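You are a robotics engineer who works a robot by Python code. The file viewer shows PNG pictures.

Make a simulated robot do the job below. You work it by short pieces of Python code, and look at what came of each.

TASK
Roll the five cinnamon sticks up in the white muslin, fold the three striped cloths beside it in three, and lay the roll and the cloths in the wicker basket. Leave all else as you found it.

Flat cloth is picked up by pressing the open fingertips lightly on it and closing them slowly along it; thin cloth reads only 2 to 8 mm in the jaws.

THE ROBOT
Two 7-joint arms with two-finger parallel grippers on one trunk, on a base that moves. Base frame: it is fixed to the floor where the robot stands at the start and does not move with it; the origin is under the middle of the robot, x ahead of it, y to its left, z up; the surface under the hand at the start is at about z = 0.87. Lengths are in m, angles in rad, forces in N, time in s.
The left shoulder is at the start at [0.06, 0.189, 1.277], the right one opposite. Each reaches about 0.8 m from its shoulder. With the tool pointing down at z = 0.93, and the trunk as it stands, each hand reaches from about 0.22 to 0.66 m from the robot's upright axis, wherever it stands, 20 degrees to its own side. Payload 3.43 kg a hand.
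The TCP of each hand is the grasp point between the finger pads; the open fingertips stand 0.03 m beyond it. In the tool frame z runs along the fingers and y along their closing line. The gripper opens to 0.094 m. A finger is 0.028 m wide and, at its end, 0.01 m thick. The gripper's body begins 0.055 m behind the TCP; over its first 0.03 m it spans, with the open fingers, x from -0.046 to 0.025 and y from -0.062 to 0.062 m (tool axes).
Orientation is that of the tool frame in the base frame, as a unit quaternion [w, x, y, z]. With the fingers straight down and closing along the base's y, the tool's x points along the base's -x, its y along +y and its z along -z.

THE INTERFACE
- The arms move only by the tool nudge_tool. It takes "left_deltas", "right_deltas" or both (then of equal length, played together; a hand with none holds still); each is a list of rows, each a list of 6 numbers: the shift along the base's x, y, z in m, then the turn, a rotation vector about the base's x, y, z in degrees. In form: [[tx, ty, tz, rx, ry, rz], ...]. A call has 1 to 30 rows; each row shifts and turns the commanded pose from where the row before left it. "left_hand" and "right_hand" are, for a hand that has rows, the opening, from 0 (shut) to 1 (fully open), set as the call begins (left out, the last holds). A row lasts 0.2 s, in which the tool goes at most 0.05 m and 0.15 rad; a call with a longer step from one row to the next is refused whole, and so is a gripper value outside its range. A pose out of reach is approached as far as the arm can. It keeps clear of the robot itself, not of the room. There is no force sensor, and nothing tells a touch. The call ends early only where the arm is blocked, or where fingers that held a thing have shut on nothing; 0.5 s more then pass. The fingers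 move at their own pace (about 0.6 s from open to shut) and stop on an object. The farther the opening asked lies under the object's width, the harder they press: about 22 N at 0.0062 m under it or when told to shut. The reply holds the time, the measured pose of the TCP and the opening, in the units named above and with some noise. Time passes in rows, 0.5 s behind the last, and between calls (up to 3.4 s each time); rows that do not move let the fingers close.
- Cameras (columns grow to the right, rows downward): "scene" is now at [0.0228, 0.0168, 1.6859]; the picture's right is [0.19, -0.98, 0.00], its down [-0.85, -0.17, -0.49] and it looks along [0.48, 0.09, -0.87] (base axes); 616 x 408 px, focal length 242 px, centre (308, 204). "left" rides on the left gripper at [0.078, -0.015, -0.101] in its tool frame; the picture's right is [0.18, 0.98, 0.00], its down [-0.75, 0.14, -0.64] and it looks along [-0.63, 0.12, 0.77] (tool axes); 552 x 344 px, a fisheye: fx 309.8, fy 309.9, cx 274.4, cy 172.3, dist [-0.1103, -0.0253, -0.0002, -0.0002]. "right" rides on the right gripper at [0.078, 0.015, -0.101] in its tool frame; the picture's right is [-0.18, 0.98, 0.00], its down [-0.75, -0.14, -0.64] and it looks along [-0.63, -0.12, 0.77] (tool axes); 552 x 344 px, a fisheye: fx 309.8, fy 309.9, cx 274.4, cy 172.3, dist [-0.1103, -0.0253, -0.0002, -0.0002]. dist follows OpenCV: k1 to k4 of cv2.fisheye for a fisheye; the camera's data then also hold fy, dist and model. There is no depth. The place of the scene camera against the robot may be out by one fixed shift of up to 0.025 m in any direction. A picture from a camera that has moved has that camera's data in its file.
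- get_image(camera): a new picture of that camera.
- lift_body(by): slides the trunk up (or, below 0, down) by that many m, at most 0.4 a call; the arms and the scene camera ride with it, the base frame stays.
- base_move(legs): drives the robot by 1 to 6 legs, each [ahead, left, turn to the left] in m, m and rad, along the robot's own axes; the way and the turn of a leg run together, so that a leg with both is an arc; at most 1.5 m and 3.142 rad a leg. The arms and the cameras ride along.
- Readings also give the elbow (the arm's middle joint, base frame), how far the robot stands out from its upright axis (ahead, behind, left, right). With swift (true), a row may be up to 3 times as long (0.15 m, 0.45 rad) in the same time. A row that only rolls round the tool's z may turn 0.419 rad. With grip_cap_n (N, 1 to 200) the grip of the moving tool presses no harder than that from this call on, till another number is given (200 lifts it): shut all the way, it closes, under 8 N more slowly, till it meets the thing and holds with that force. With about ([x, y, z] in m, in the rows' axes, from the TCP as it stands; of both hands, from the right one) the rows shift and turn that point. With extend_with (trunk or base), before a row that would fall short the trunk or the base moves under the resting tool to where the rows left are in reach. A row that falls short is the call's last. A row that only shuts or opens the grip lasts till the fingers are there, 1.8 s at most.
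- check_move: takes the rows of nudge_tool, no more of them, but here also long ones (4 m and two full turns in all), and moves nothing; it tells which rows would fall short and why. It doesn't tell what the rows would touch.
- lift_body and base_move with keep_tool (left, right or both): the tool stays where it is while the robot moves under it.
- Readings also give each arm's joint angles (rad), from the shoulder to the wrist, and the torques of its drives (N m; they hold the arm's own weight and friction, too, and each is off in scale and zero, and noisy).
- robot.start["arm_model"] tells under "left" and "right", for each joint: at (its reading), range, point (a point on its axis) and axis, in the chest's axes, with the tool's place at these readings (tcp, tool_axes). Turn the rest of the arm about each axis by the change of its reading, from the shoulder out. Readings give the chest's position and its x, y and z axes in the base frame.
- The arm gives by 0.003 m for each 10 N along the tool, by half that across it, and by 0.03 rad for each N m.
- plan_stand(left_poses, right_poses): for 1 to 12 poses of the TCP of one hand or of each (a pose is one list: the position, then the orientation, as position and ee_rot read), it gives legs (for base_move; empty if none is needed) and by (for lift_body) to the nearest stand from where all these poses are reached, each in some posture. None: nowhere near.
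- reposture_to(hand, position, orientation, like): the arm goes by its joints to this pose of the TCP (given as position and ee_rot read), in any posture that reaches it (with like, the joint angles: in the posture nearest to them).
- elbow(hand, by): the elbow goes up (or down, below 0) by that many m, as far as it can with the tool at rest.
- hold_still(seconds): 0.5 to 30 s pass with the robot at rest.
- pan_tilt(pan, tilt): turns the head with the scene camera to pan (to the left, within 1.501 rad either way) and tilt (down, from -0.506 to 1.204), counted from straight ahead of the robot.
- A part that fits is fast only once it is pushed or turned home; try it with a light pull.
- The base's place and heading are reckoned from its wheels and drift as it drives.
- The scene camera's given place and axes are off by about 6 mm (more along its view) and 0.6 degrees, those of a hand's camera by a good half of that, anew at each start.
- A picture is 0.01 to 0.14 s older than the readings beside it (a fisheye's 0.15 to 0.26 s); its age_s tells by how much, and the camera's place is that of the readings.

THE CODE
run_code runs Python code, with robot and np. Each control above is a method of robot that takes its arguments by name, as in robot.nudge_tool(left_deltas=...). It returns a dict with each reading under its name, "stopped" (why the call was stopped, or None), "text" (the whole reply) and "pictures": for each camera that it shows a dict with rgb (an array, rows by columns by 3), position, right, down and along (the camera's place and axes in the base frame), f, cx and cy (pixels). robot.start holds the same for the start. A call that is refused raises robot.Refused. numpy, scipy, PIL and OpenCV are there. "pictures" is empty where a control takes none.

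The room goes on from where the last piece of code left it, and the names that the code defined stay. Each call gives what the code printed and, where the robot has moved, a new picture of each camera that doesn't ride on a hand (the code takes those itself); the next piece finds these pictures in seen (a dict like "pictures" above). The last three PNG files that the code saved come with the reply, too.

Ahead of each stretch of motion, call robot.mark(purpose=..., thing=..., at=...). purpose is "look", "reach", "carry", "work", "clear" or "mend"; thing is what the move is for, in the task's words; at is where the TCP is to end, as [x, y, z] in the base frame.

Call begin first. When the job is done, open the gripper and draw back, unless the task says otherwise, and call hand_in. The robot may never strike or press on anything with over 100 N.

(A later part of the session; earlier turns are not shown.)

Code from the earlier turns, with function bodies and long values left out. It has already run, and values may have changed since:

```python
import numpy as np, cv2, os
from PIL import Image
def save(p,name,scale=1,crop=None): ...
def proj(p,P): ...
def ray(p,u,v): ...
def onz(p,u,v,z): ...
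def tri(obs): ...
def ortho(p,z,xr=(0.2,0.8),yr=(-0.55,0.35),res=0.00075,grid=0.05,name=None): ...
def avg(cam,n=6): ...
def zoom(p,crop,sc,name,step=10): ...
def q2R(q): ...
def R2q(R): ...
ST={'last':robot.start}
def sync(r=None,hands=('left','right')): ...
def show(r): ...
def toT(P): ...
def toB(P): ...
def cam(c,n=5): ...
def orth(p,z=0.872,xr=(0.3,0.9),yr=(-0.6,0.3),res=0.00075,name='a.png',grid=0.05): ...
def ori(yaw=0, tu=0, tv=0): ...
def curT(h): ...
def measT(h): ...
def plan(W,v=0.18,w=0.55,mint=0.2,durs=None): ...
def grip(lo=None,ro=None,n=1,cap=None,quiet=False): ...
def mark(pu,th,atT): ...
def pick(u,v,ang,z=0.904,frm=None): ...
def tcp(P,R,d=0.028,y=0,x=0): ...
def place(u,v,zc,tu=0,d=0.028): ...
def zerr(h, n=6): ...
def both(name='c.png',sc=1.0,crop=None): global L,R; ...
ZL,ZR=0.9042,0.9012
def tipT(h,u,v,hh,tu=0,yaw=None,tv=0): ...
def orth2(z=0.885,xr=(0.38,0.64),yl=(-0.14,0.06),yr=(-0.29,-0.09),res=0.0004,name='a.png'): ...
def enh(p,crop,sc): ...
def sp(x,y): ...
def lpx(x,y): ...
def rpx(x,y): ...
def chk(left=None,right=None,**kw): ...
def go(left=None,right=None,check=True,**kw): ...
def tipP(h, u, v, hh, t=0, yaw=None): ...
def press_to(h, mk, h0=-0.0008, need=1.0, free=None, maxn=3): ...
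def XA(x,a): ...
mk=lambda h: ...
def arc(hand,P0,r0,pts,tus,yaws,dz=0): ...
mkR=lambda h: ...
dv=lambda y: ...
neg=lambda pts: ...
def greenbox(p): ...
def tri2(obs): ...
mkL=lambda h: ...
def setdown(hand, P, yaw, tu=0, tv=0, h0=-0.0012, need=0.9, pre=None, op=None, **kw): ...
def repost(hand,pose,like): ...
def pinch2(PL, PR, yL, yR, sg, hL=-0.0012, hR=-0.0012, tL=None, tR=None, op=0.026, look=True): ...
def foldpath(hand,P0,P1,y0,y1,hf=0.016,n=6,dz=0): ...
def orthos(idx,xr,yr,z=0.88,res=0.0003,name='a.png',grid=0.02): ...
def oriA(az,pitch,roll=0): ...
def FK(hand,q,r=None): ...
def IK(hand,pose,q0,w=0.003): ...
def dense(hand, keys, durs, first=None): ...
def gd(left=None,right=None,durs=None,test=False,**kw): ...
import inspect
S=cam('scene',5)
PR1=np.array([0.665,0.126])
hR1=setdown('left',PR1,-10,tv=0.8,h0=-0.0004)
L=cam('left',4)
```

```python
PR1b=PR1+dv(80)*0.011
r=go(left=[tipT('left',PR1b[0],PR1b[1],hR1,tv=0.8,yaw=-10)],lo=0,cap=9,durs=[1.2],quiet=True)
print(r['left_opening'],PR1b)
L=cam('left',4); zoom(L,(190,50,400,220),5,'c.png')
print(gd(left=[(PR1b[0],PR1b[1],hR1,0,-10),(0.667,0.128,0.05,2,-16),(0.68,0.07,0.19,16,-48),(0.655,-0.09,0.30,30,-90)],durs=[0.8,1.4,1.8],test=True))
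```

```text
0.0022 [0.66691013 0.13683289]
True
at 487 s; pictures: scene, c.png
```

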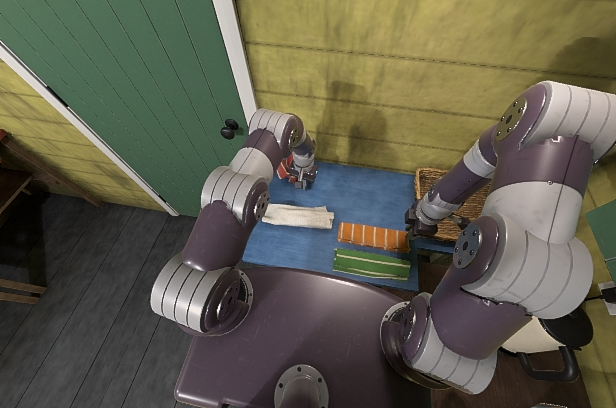

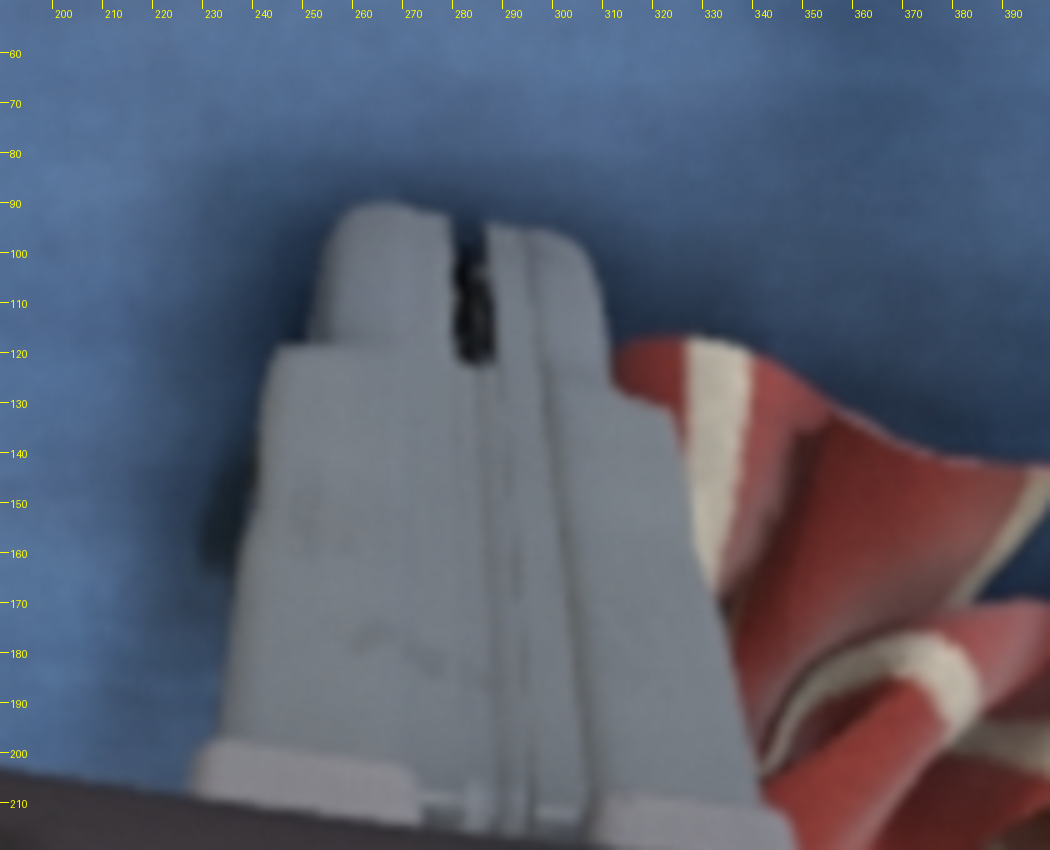

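```python
mark('work','red striped cloth',[0.655,-0.09,ZL+0.30])
r=gd(left=[(PR1b[0],PR1b[1],hR1,0,-10),(0.667,0.128,0.05,2,-16),(0.68,0.07,0.19,16,-48),(0.655,-0.09,0.30,30,-90)],durs=[0.8,1.4,1.8],lo=0,cap=15)
both('c.png',1.6)
S=cam('scene',5)
zoom(S,(270,80,470,280),5,'b.png')
```

```text
t 491.8 stopped None
left [ 0.6463 -0.0089  1.1999] err mm [-1.2 -0.1 -0.3] deg [-0.3  0.2  0.3] open 0.0022 q [-0.55  0.56  0.06  1.62  0.02  0.37 -1.02] tau [0.25, -13.02, -8.9, -6.54, 0.01, -0.54, 0.11]
right [ 0.5033 -0.1795  1.0113] err mm [-0.2 -0.3  0.1] deg [-0.   0.2  0.1] open 0.016 q [ 0.2   0.52  0.44  2.02 -0.01  0.16 -1.77] tau [0.3, -9.51, -8.12, -1.43, 0.04, -0.05, 0.15]
at 495 s; pictures: scene, c.png, b.png
```

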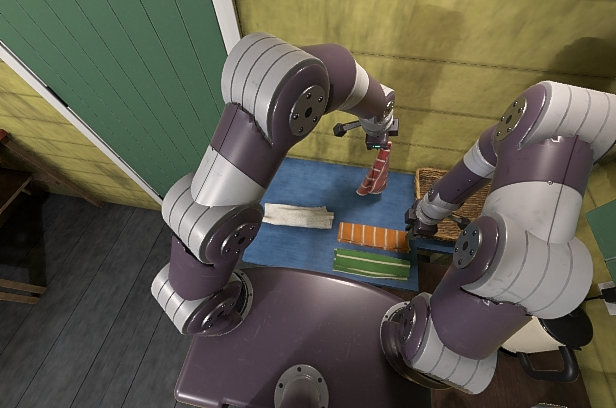

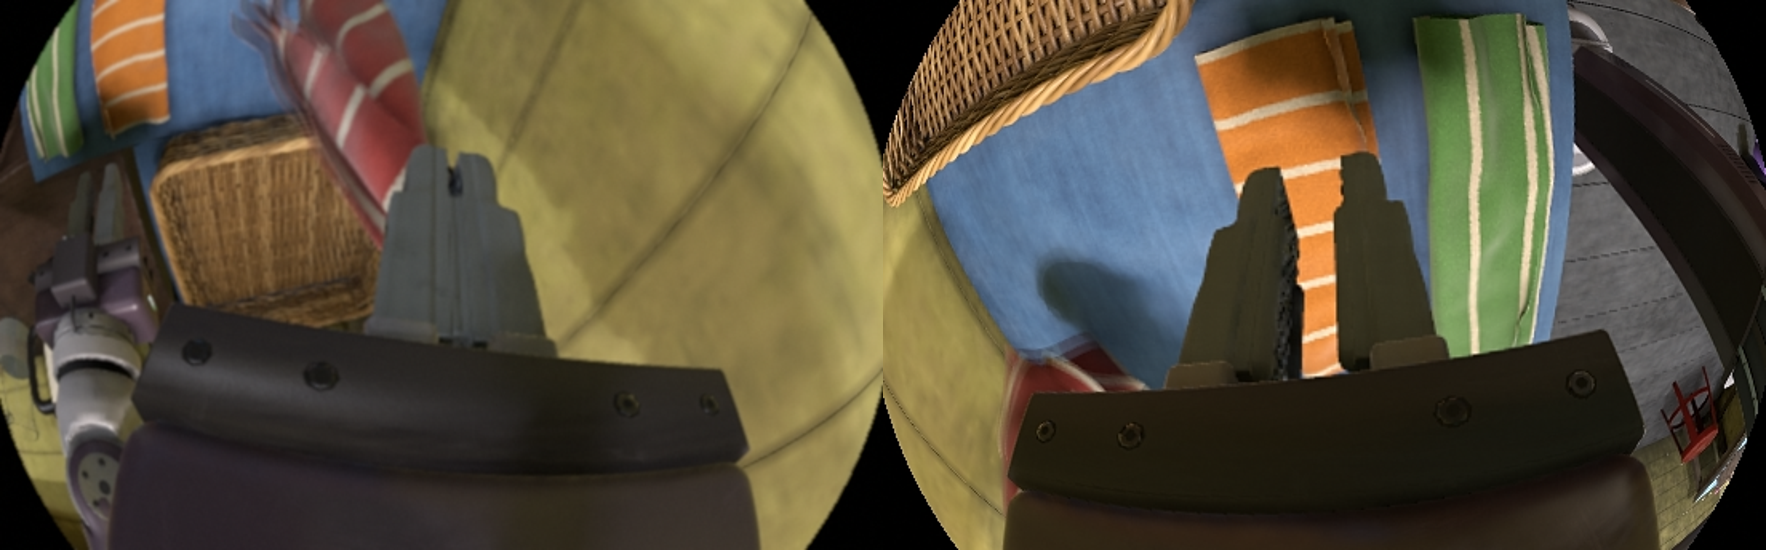

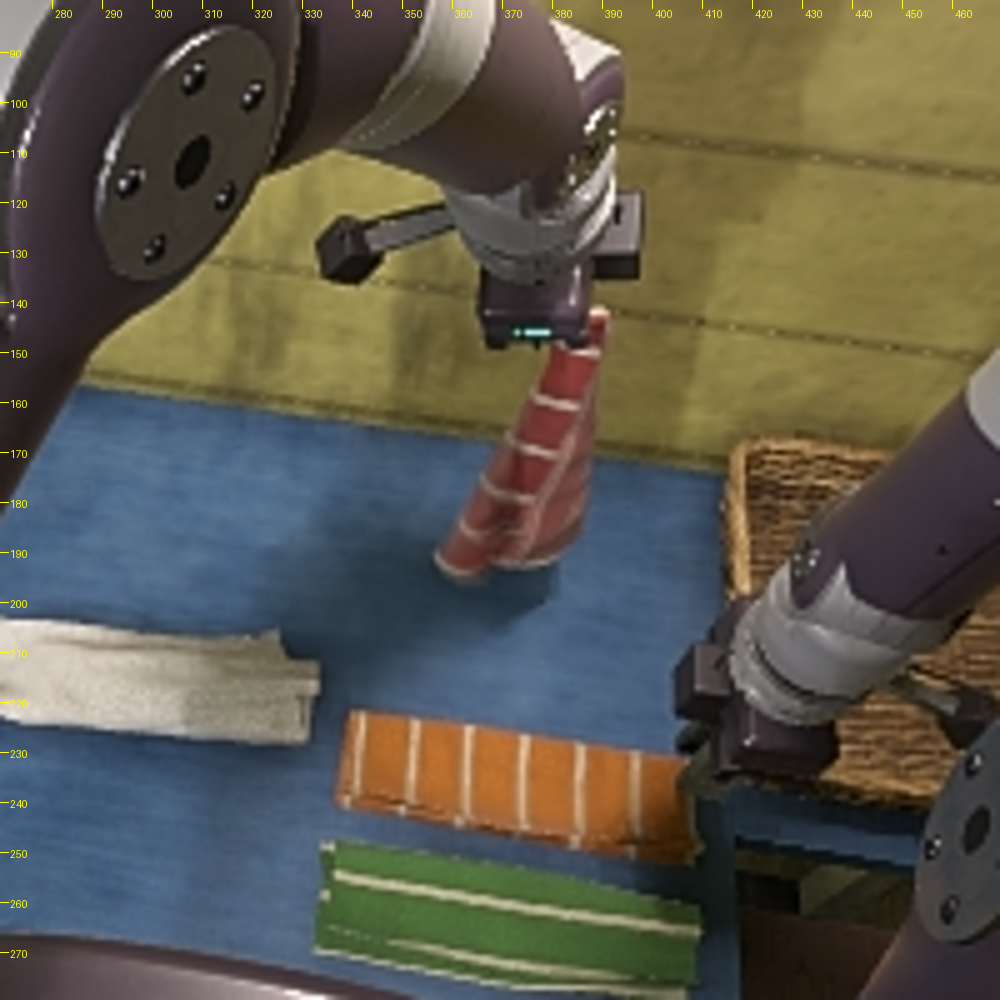

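```python
L=cam('left',3); S=cam('scene',6); R=cam('right',3)
zoom(L,(110,0,310,170),6,'a.png')
zoom(S,(335,130,415,210),12,'b.png')
zoom(R,(40,170,200,320),6,'c.png')
print(L['position'],S['position'],R['position'])
```

```text
[0.58891995 0.01885356 1.2606    ] [0.13002748 0.01759356 1.688     ] [ 0.4669406  -0.31236712  1.1135    ]
at 498 s; pictures: a.png, b.png, c.png
```

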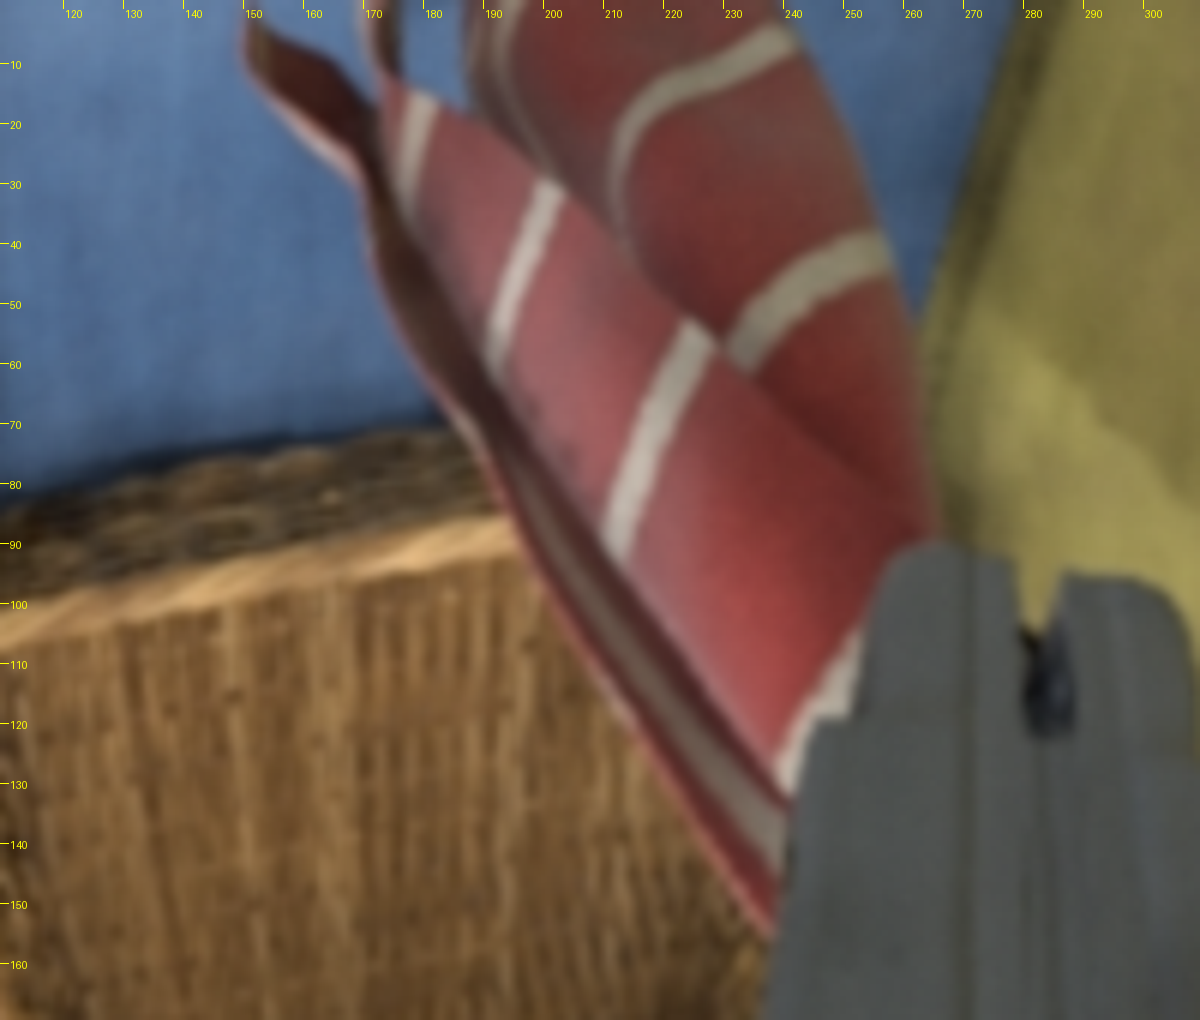

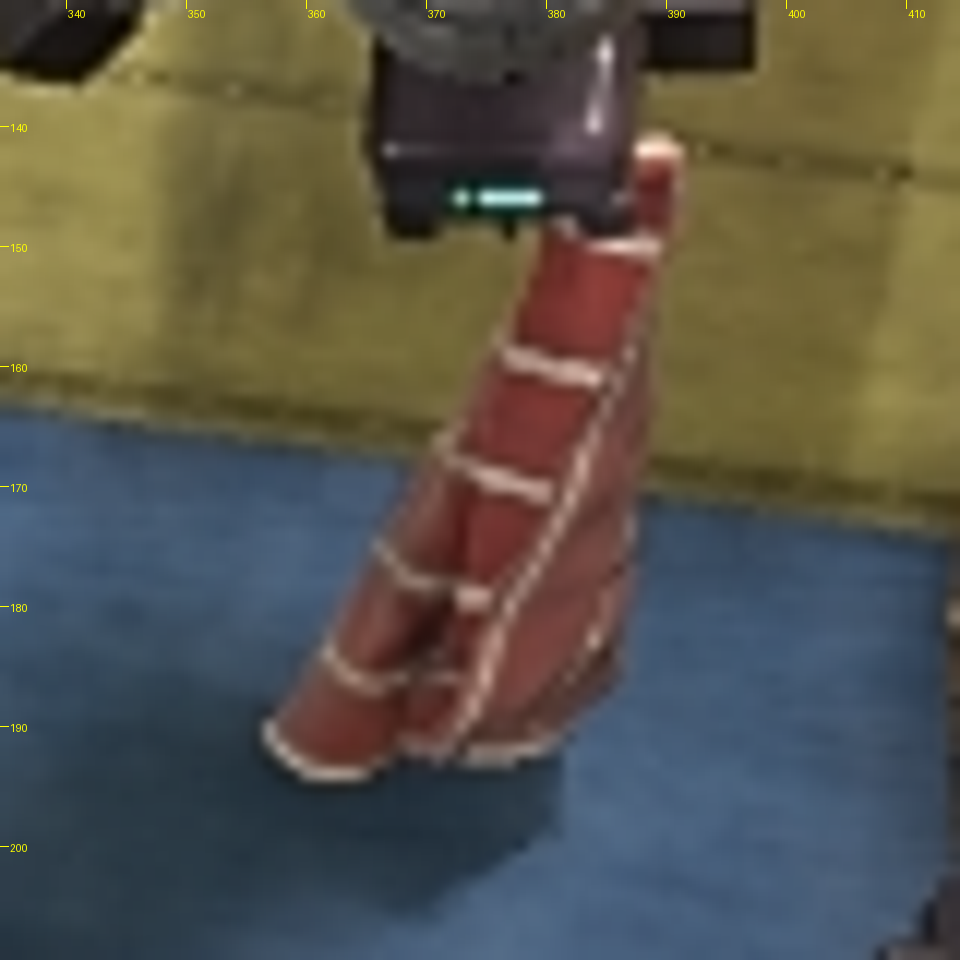

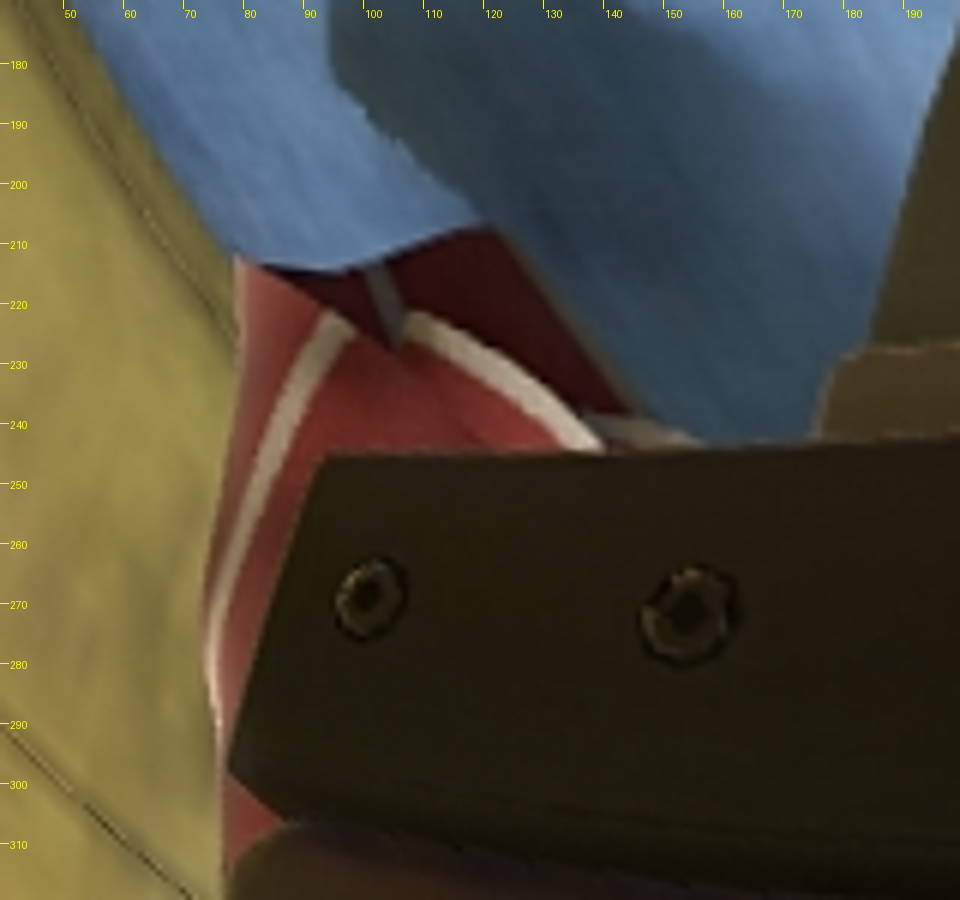

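```python
for a in [(150,10),(151,2),(153,-3),(158,3)]:
    for b in [(371,192.5),(369.5,192)]:
        X,res=tri([(L,*a),(S,*b)]); print(a,b,X.round(4),res,'h',round(X[2]-0.874,3),'len',np.linalg.norm(X-np.array([0.655,-0.09,1.174])).round(3))
print(onz(R,120,207,0.874),onz(R,79,212,0.874))
for z in (0.9,0.93,0.96): print(z,onz(R,120,207,z),proj(S,onz(R,120,207,z)),onz(R,79,212,z),proj(S,onz(R,79,212,z)))
Lh=Image.fromarray(L['rgb']).crop((135,0,205,50)).resize((1120,800),Image.BICUBIC).point(lambda x:int(255*(x/255)**0.65)); Lh.save('a.png')
```

```text
(150, 10) (371, 192.5) [ 0.6011 -0.1115  0.9897] [0.0008 0.0008] h 0.116 len 0.193
(150, 10) (369.5, 192) [ 0.6001 -0.1072  0.9947] [0.0011 0.0011] h 0.121 len 0.188
(151, 2) (371, 192.5) [ 0.6031 -0.109   0.9831] [0.0048 0.0048] h 0.109 len 0.199
(151, 2) (369.5, 192) [ 0.6022 -0.1048  0.9878] [0.0028 0.0028] h 0.114 len 0.194
(153, -3) (371, 192.5) [ 0.6057 -0.1078  0.9775] [0.0071 0.0071] h 0.103 len 0.203
(153, -3) (369.5, 192) [ 0.6048 -0.1037  0.9822] [0.0051 0.0051] h 0.108 len 0.199
(158, 3) (371, 192.5) [ 0.6104 -0.1129  0.9745] [0.0024 0.0024] h 0.1 len 0.206
(158, 3) (369.5, 192) [ 0.6092 -0.1086  0.9797] [0.0004 0.0004] h 0.106 len 0.2
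[ 0.70775965 -0.09514804  0.874     ] [ 0.79725986 -0.09402031  0.874     ]
0.9 [ 0.68161646 -0.11872923  0.9       ] [368.63199944 187.93094291] [ 0.76140057 -0.11772393  0.9       ] [369.57903297 171.6243854 ]
0.93 [ 0.65145123 -0.1459383   0.93      ] [377.28625846 191.29671809] [ 0.72002446 -0.14507426  0.93      ] [377.83319694 176.42885132]
0.96 [ 0.62128601 -0.17314737  0.96      ] [386.81549831 195.00278685] [ 0.67864835 -0.17242459  0.96      ] [386.99740152 181.7630207 ]
at 498 s; pictures: a.png
```

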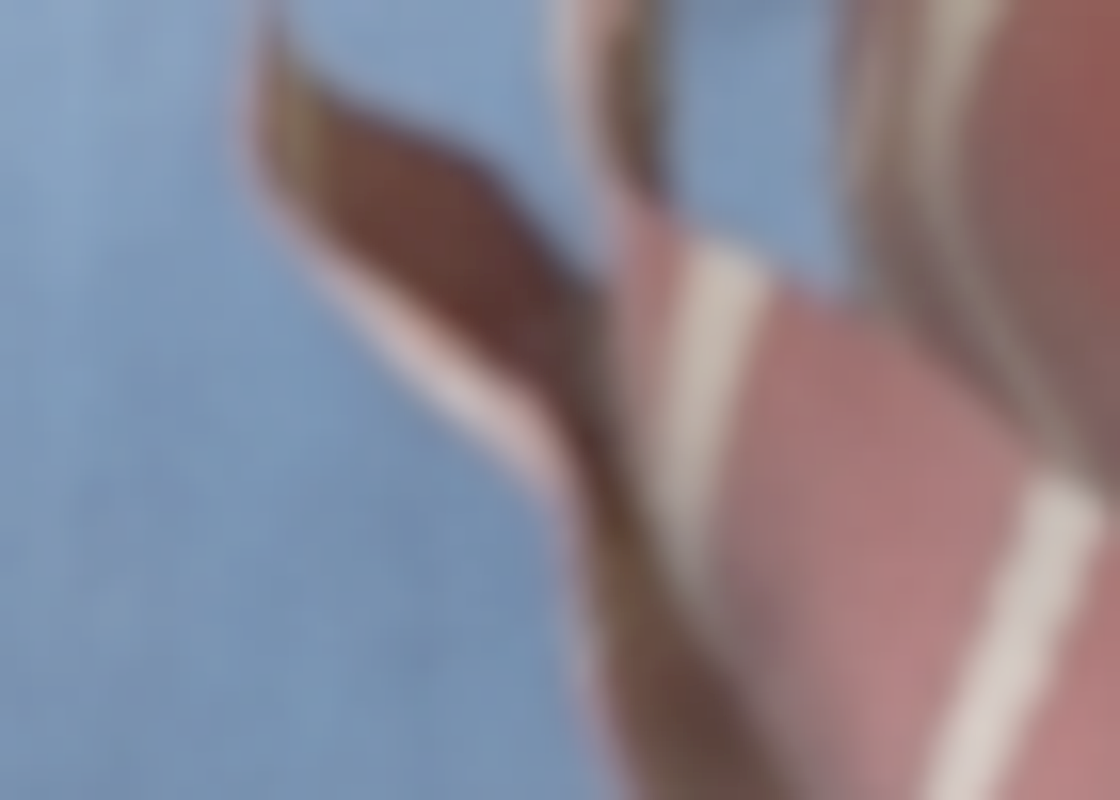

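```python
C=np.array([0.605,-0.105,0.871+0.103])
for az in (5,-8,-15,-25):
    Rg=oriA(az,52); tip=C+Rg.apply([-0.009,0,0.024]); pre=(tcp(tip,Rg,0.03+0.06),Rg)
    print(az,pre[0].round(3),IK('right',pre,[0.03,0.57,0.7,2.15,-0.21,-1.17,-0.07]))
```

```text
5 [ 0.559 -0.109  1.022] (array([-0.22981806,  0.60174546,  0.6698707 ,  2.09182354,  0.11813774,
       -1.12736888,  0.03093668]), np.float64(2.3025819589662316e-05), np.float64(0.0001904222220340928))
-8 [ 0.559 -0.099  1.022] (array([-0.41934857,  0.62613728,  0.62649098,  2.06298466,  0.4937277 ,
       -1.05858692,  0.10242386]), np.float64(4.2711470604198255e-05), np.float64(0.0003720470617910977))
-15 [ 0.56  -0.093  1.022] (array([-0.50010796,  0.65273391,  0.58272292,  2.03490283,  0.69422901,
       -1.00438905,  0.10264508]), np.float64(5.1610609474355914e-05), np.float64(0.0004619413218036521))
-25 [ 0.563 -0.085  1.022] (array([-0.58483237,  0.70512238,  0.50369395,  1.98035839,  0.98316298,
       -0.93393598,  0.04869135]), np.float64(6.424761580362699e-05), np.float64(0.00060121727727063))
at 498 s; pictures: none, as the robot has not moved
```

```python
q0=np.array(ST['last']['right_joint angles']); qL=np.array(ST['last']['left_joint angles'])
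Rg=oriA(-12,52); tip=C+Rg.apply([-0.009,0,0.024]); pre=(tcp(tip,Rg,0.03+0.06),Rg)
q1,_,_=IK('right',pre,[0.03,0.57,0.7,2.15,-0.21,-1.17,-0.07])
print(q1.round(2))
for s in np.linspace(0,1,7):
    P,Q,pts=FK('right',q0+(q1-q0)*s)
    print(round(s,2),'tip',(P+Q.apply([0,0,0.03])).round(3),'cam',(P+Q.apply([0.078,0.015,-0.101])).round(3),'elbow',pts[3].round(2),'wrist',pts[5].round(2))
P,Q,pts=FK('left',qL); print([p.round(2) for p in pts])
```

```text
[-0.47  0.64  0.6   2.05  0.61 -1.03  0.11]
0.0 tip [ 0.478 -0.236  0.978] cam [ 0.463 -0.314  1.109] elbow [ 0.4  -0.22  1.47] wrist [ 0.48 -0.24  1.21]
0.17 tip [ 0.509 -0.205  0.968] cam [ 0.453 -0.273  1.093] elbow [ 0.41 -0.2   1.47] wrist [ 0.47 -0.2   1.2 ]
0.33 tip [ 0.534 -0.178  0.964] cam [ 0.442 -0.228  1.075] elbow [ 0.42 -0.17  1.46] wrist [ 0.47 -0.17  1.19]
0.5 tip [ 0.554 -0.154  0.965] cam [ 0.434 -0.182  1.056] elbow [ 0.42 -0.14  1.45] wrist [ 0.46 -0.14  1.18]
0.67 tip [ 0.569 -0.134  0.972] cam [ 0.431 -0.136  1.039] elbow [ 0.42 -0.11  1.44] wrist [ 0.44 -0.11  1.17]
0.83 tip [ 0.578 -0.116  0.985] cam [ 0.433 -0.093  1.027] elbow [ 0.41 -0.09  1.43] wrist [ 0.42 -0.08  1.16]
1.0 tip [ 0.583 -0.1    1.003] cam [ 0.438 -0.054  1.022] elbow [ 0.41 -0.06  1.42] wrist [ 0.4  -0.06  1.15]
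[array([0.18, 0.2 , 1.18]), array([0.18, 0.2 , 1.28]), array([0.25, 0.16, 1.41]), array([0.36, 0.09, 1.52]), array([0.43, 0.05, 1.49]), array([ 0.55, -0.03,  1.37]), array([ 0.58, -0.05,  1.31])]
at 498 s; pictures: none, as the robot has not moved
```

```python
def segd(A,B):
    best=9
    for a0,a1 in zip(A[:-1],A[1:]):
        for b0,b1 in zip(B[:-1],B[1:]):
            s=np.linspace(0,1,12)[:,None]
            X=a0+(a1-a0)*s; Y=b0+(b1-b0)*s
            best=min(best,np.linalg.norm(X[:,None]-Y[None],axis=2).min())
    return best
PLq,QLq,ptsL=FK('left',qL); AL=ptsL[2:]+[PLq]
print(np.array(robot.start['arm_model']['right']['range']).round(2).tolist())
for az in (12,0,-12,-22):
    Rg=oriA(az,52); tip=C+Rg.apply([-0.009,0,0.024]); pre=(tcp(tip,Rg,0.03+0.06),Rg)
    for like in ([0.03,0.57,0.7,2.15,-0.21,-1.17,-0.07],[0.0,0.9,1.0,2.1,0.3,-1.0,-0.6],[0.1,1.1,1.2,2.1,0.5,-0.8,-1.0]):
        q1,e1,e2=IK('right',pre,like); P,Q,pts=FK('right',q1)
        print(az,q1.round(2),round(e1,4),'elbow',pts[3].round(2),'wrist',pts[5].round(2),'gap',round(segd(AL,pts[2:]+[P]),3))
```

```text
[[-2.25, 2.25], [-0.31, 2.71], [-0.45, 1.66], [0.03, 2.57], [-2.86, 2.86], [-2.01, 0.96], [-3.0, 3.0]]
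12 [-0.12  0.6   0.67  2.09 -0.09 -1.13 -0.03] 0.0 elbow [ 0.43 -0.15  1.42] wrist [ 0.4  -0.15  1.15] gap 0.163
12 [-0.12  0.55  0.74  2.05 -0.09 -1.11 -0.02] 0.0 elbow [ 0.42 -0.15  1.42] wrist [ 0.4  -0.15  1.15] gap 0.167
12 [-0.12  0.52  0.79  2.01 -0.09 -1.09 -0.02] 0.0 elbow [ 0.42 -0.15  1.42] wrist [ 0.4  -0.15  1.15] gap 0.17
0 [-0.31  0.61  0.66  2.08  0.26 -1.11  0.07] 0.0 elbow [ 0.42 -0.1   1.42] wrist [ 0.4  -0.11  1.15] gap 0.131
0 [-0.31  0.53  0.78  2.01  0.27 -1.07  0.06] 0.0 elbow [ 0.41 -0.1   1.42] wrist [ 0.4  -0.11  1.15] gap 0.139
0 [-0.31  0.46  0.87  1.95  0.27 -1.04  0.05] 0.0 elbow [ 0.4  -0.1   1.42] wrist [ 0.4  -0.1   1.15] gap 0.145
-12 [-0.47  0.64  0.6   2.05  0.61 -1.03  0.11] 0.0 elbow [ 0.41 -0.06  1.42] wrist [ 0.4  -0.06  1.15] gap 0.109
-12 [-0.47  0.54  0.76  1.94  0.63 -0.99  0.07] 0.0 elbow [ 0.4  -0.07  1.42] wrist [ 0.4  -0.06  1.15] gap 0.12
-12 [-0.47  0.45  0.89  1.86  0.64 -0.95  0.04] 0.0 elbow [ 0.38 -0.07  1.42] wrist [ 0.4  -0.06  1.15] gap 0.13
-22 [-0.56  0.69  0.53  2.    0.9  -0.95  0.07] 0.0001 elbow [ 0.4  -0.04  1.42] wrist [ 0.41 -0.03  1.15] gap 0.098
-22 [-0.56  0.58  0.71  1.88  0.92 -0.92  0.02] 0.0 elbow [ 0.39 -0.04  1.42] wrist [ 0.41 -0.03  1.15] gap 0.11
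-22 [-0.56  0.49  0.85  1.78  0.95 -0.9  -0.02] 0.0 elbow [ 0.38 -0.05  1.42] wrist [ 0.41 -0.03  1.15] gap 0.121
at 498 s; pictures: none, as the robot has not moved
```

```python
mark('work','red striped cloth',[0.655,-0.09,ZL+0.30])
r=gd(left=[(0.655,-0.09,0.30,30,-90),(0.655,-0.09,0.302,30,-68),(0.655,-0.09,0.304,30,-46)],durs=[0.8,1.0],quiet=True)
print(r['left_opening'],np.round(r['left_joint angles'],2))
```

```text
0.002 [-0.56  0.56  0.07  1.61 -0.01  0.39 -0.23]
at 500 s; pictures: scene
```

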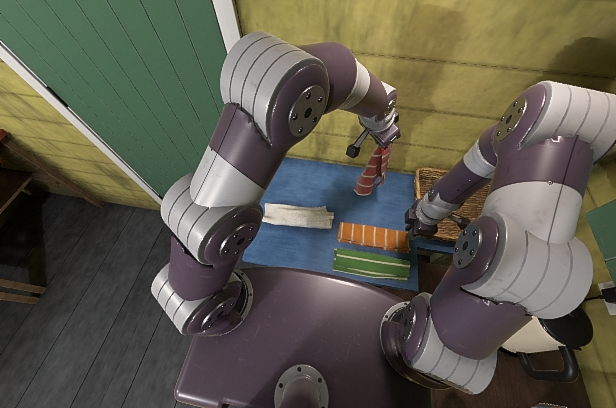

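```python
L=cam('left',3); S=cam('scene',6); R=cam('right',3)
zoom(L,(130,0,400,150),4,'a.png')
zoom(S,(335,130,415,210),12,'b.png')
zoom(R,(40,150,220,320),5,'c.png')
```

```text
at 501 s; pictures: a.png, b.png, c.png
```

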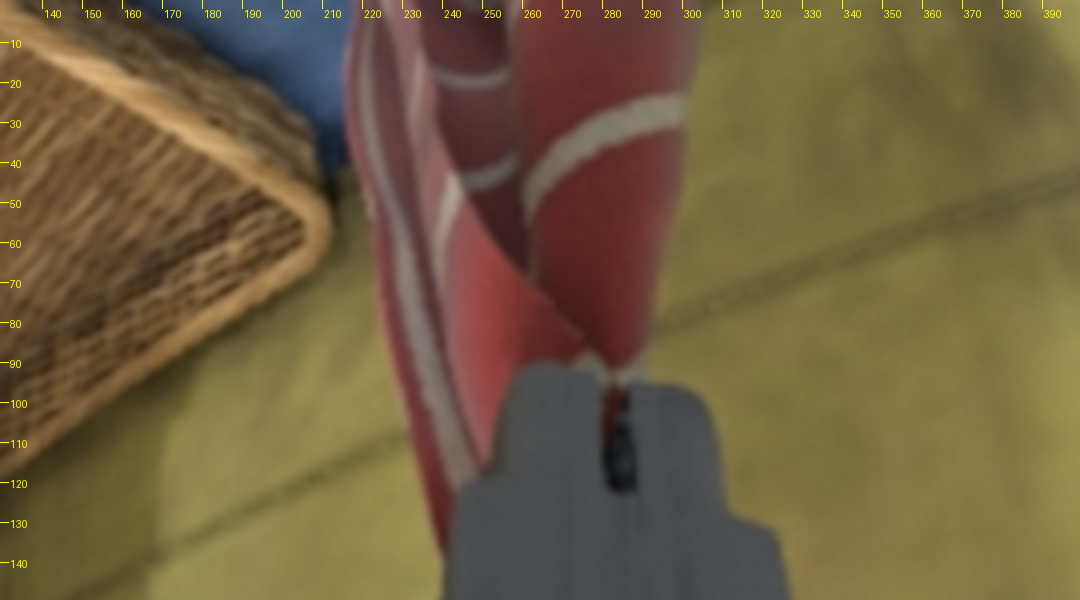

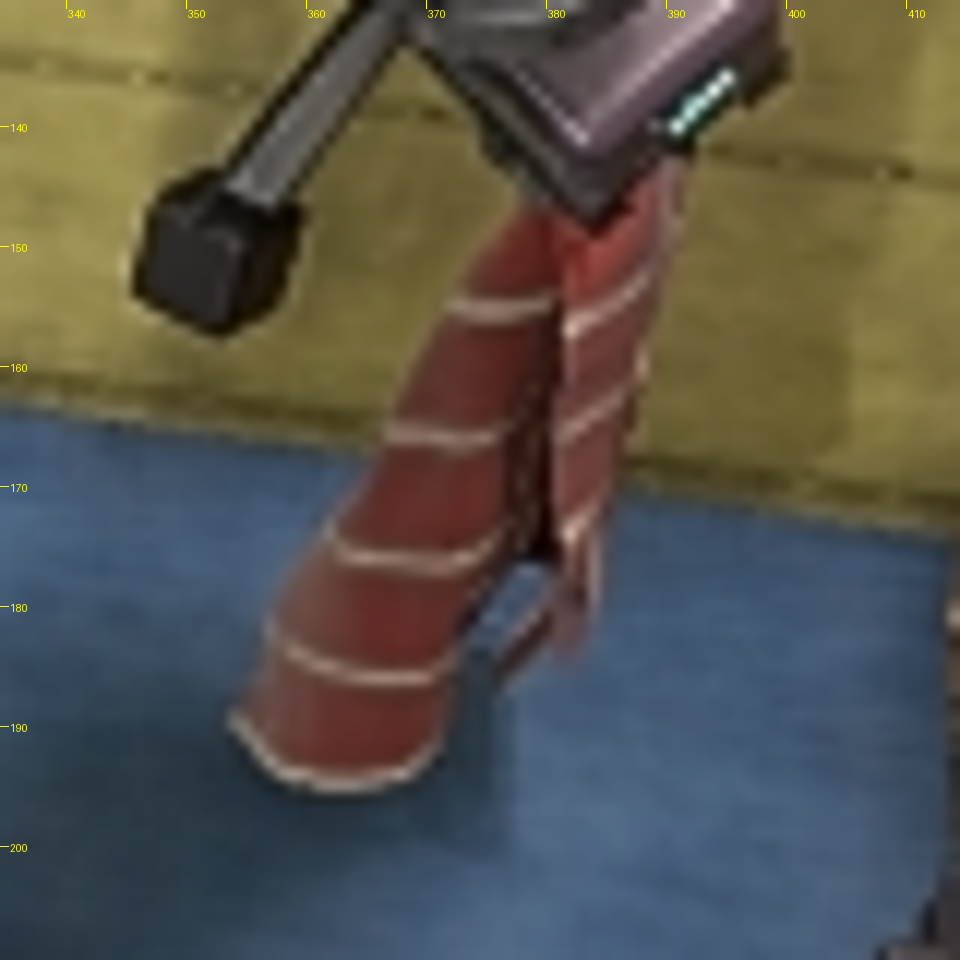

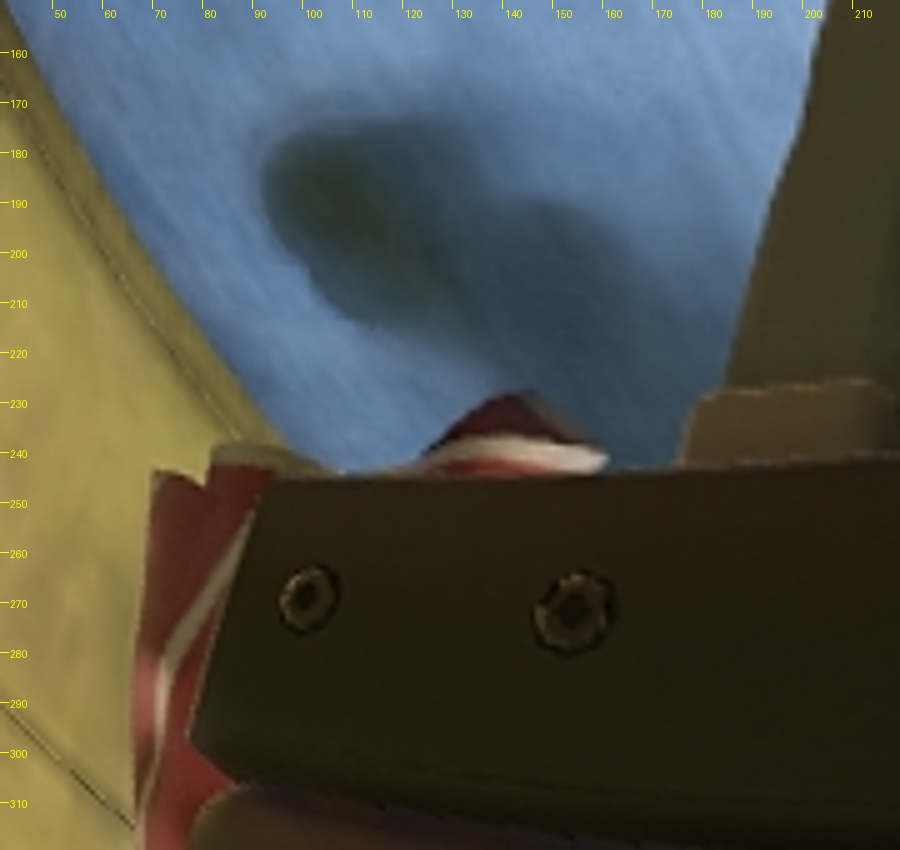

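```python
for z in (0.95,0.965,0.98,1.0,1.02):
    print(z,onz(S,376,187,z).round(3),proj(R,onz(S,376,187,z)).round(0),proj(L,onz(S,376,187,z)).round(0),'|',onz(S,382,184,z).round(3),proj(R,onz(S,382,184,z)).round(0),'|',onz(S,363,195,z).round(3))
print(onz(R,143,228,0.874),onz(R,143,228,0.89))
S2=cam('scene',10)
im=Image.fromarray(S2['rgb']).crop((350,160,400,200)).resize((1100,880),Image.LANCZOS).point(lambda x:int(255*(x/255)**0.7)); im.save('a.png')
```

```text
0.95 [ 0.656 -0.136  0.95 ] [116. 229.] [234. -36.] | [ 0.673 -0.157  0.95 ] [ 94. 215.] | [ 0.613 -0.092  0.95 ]
0.965 [ 0.645 -0.133  0.965] [121. 242.] [229. -37.] | [ 0.662 -0.154  0.965] [ 98. 229.] | [ 0.603 -0.09   0.965]
0.98 [ 0.634 -0.13   0.98 ] [127. 257.] [224. -39.] | [ 0.651 -0.15   0.98 ] [103. 243.] | [ 0.593 -0.088  0.98 ]
1.0 [ 0.62  -0.126  1.   ] [136. 278.] [215. -40.] | [ 0.636 -0.146  1.   ] [111. 265.] | [ 0.58  -0.085  1.   ]
1.02 [ 0.606 -0.122  1.02 ] [148. 301.] [205. -42.] | [ 0.621 -0.141  1.02 ] [121. 288.] | [ 0.567 -0.082  1.02 ]
[ 0.69295944 -0.05257681  0.874     ] [ 0.67786006 -0.06993233  0.89      ]
at 501 s; pictures: a.png
```

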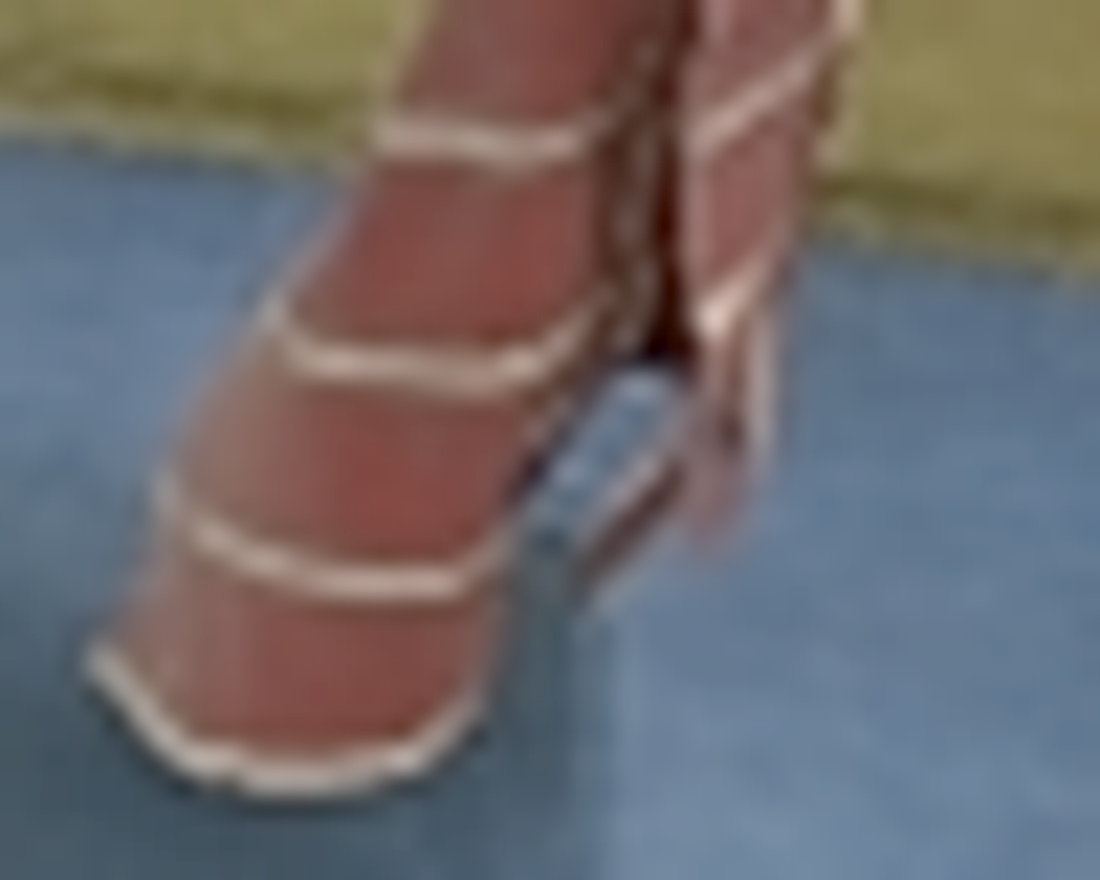

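```python
C=np.array([0.636,-0.135,0.975])
Rg=oriA(8,52); tip=C+Rg.apply([-0.009,0,0.024]); pre=(tcp(tip,Rg,0.03+0.062),Rg)
qL=np.array(ST['last']['left_joint angles']); PLq,QLq,ptsL=FK('left',qL); AL=ptsL[2:]+[PLq]
q1,e1,e2=IK('right',pre,[0.03,0.57,0.7,2.15,-0.21,-1.17,-0.07]); P,Q,pts=FK('right',q1); print(q1.round(2),segd(AL,pts[2:]+[P]),pre[0])
mark('reach','red striped cloth',tcp(tip,Rg,0.03))
r=repost('right',pre,[float(x) for x in q1])
L=cam('left',3); S=cam('scene',6); R=cam('right',3)
Image.fromarray(R['rgb']).resize((1656,1032),Image.BICUBIC).save('c.png')
zoom(S,(335,130,415,210),12,'b.png')
```

```text
[-0.04  0.62  0.62  2.04 -0.09 -1.04 -0.02] 0.1691835860947166 [ 0.58842378 -0.1416864   1.02395708]
t 503.4 stopped None
left [ 0.6469 -0.0093  1.2044] err mm [-0.6 -0.5  0.2] deg [ 0.3 -0.1  0. ] open 0.002 q [-0.56  0.55  0.08  1.6  -0.01  0.39 -0.23] tau [0.02, -13.18, -8.82, -6.83, 0.02, -0.56, 0.14]
right [ 0.6008 -0.0741  1.0237] err mm [ 0.1  0.1 -0.3] deg [-0.2  0.1 -0. ] open 0.016 q [-0.04  0.6   0.68  2.   -0.1  -1.04 -0.02] tau [0.87, -10.0, -7.94, -1.33, -0.01, -1.03, 0.09]
at 506 s; pictures: scene, c.png, b.png
```

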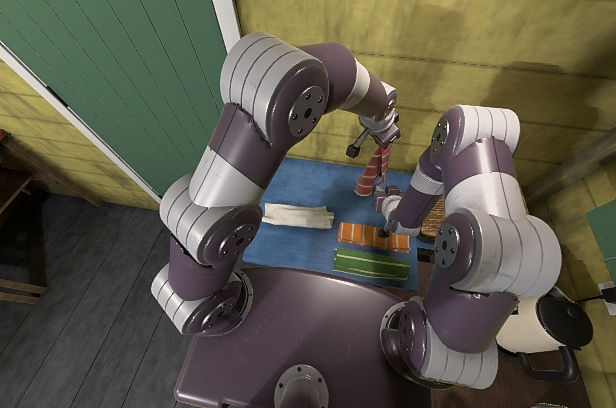

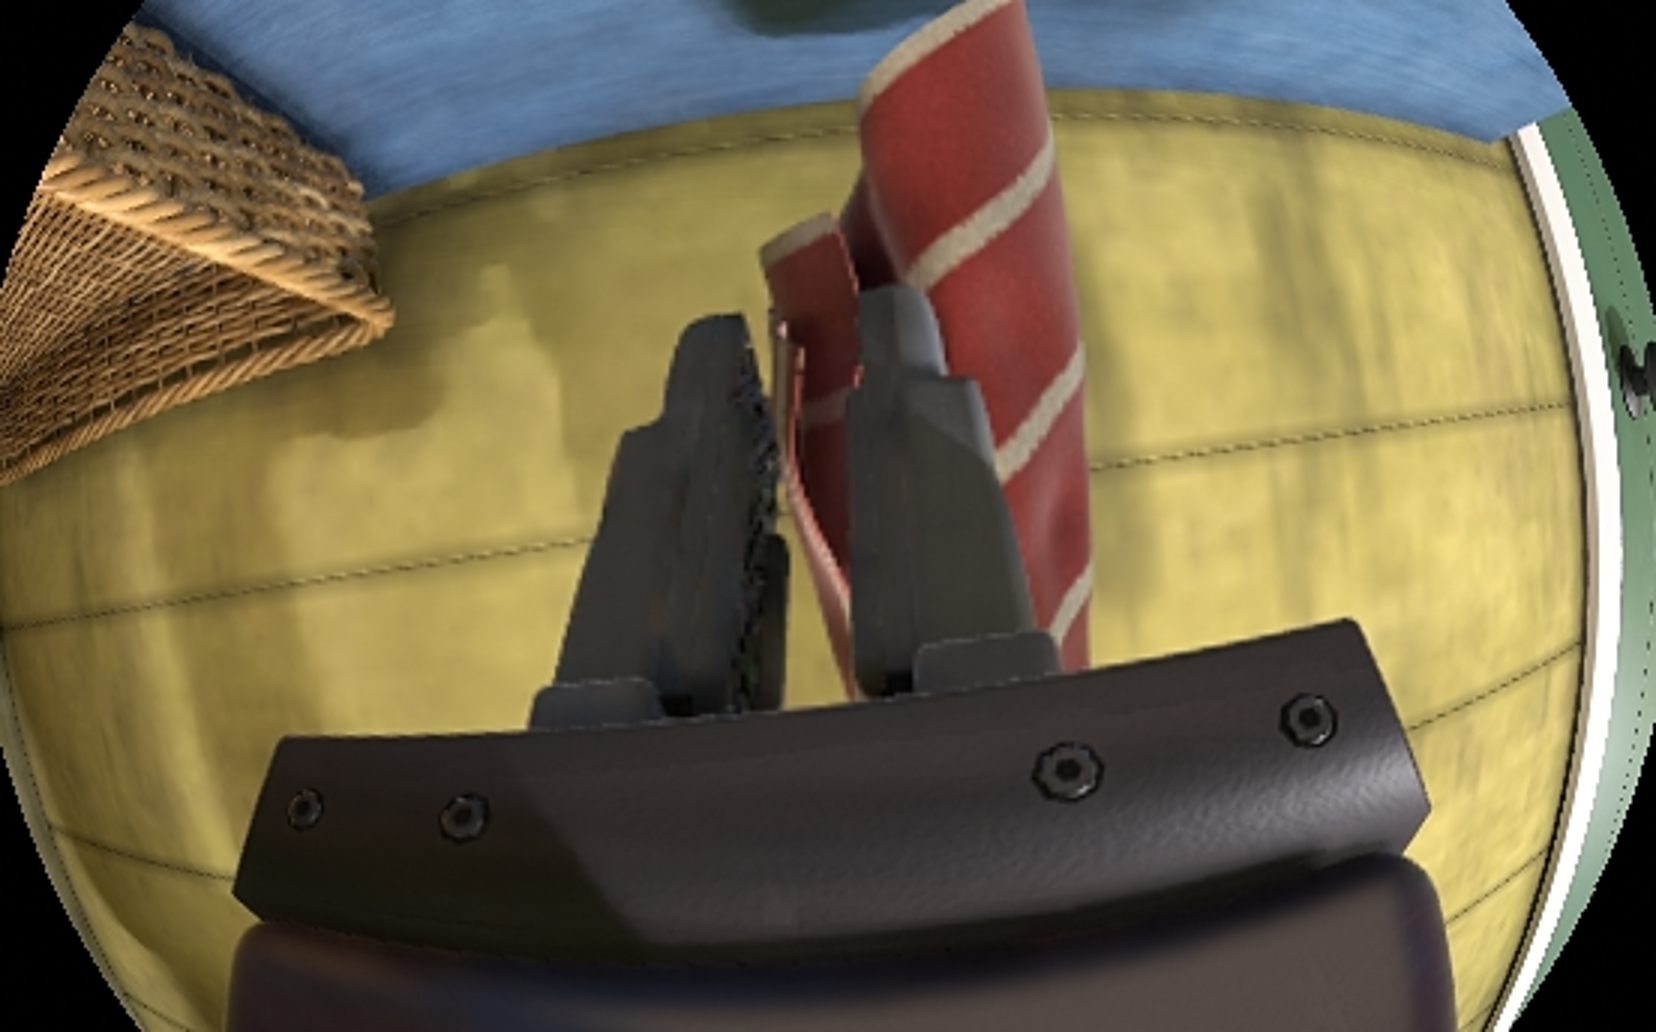

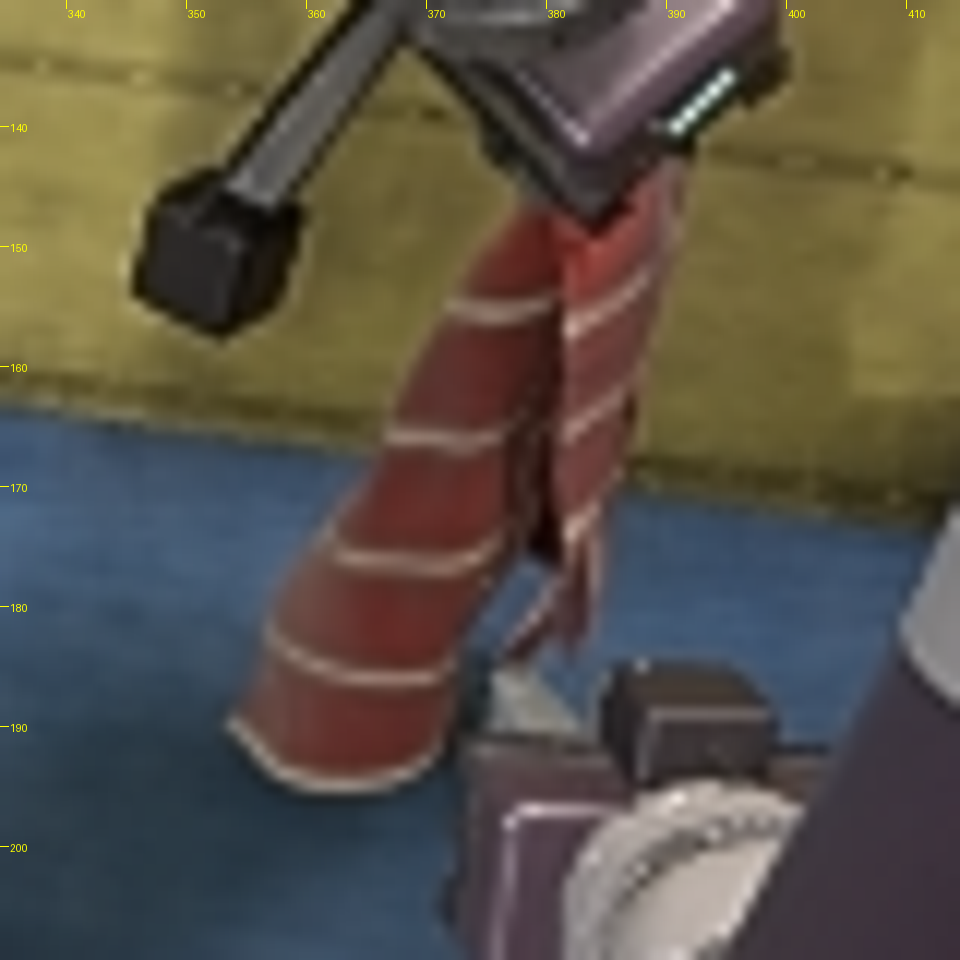

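```python
zoom(R,(230,50,330,200),7,'c.png')
for a,b in [((259.3,104),(382,184.3)),((259.3,104),(376,187)),((276,71),(376,187)),((255,84),(376,187)),((276,71),(382,184.3)),((255,84),(382,184.3))]:
    X,res=tri([(R,*a),(S2,*b)]); print(a,b,X.round(4),res,'len',np.linalg.norm(X-np.array([0.655,-0.09,1.178])).round(3))
zoom(L,(180,0,330,130),7,'a.png')
```

```text
(259.3, 104) (382, 184.3) [ 0.642  -0.1456  0.9892] [0.0024 0.0024] len 0.197
(259.3, 104) (376, 187) [ 0.6294 -0.136   0.9892] [0.0077 0.0077] len 0.196
(276, 71) (376, 187) [ 0.6413 -0.1314  0.9696] [0.0009 0.0009] len 0.213
(255, 84) (376, 187) [ 0.6397 -0.1379  0.9745] [0.0066 0.0066] len 0.21
(276, 71) (382, 184.3) [ 0.6509 -0.1407  0.971 ] [0.0117 0.0117] len 0.213
(255, 84) (382, 184.3) [ 0.6529 -0.1478  0.9738] [0.0038 0.0038] len 0.212
at 506 s; pictures: c.png, a.png
```

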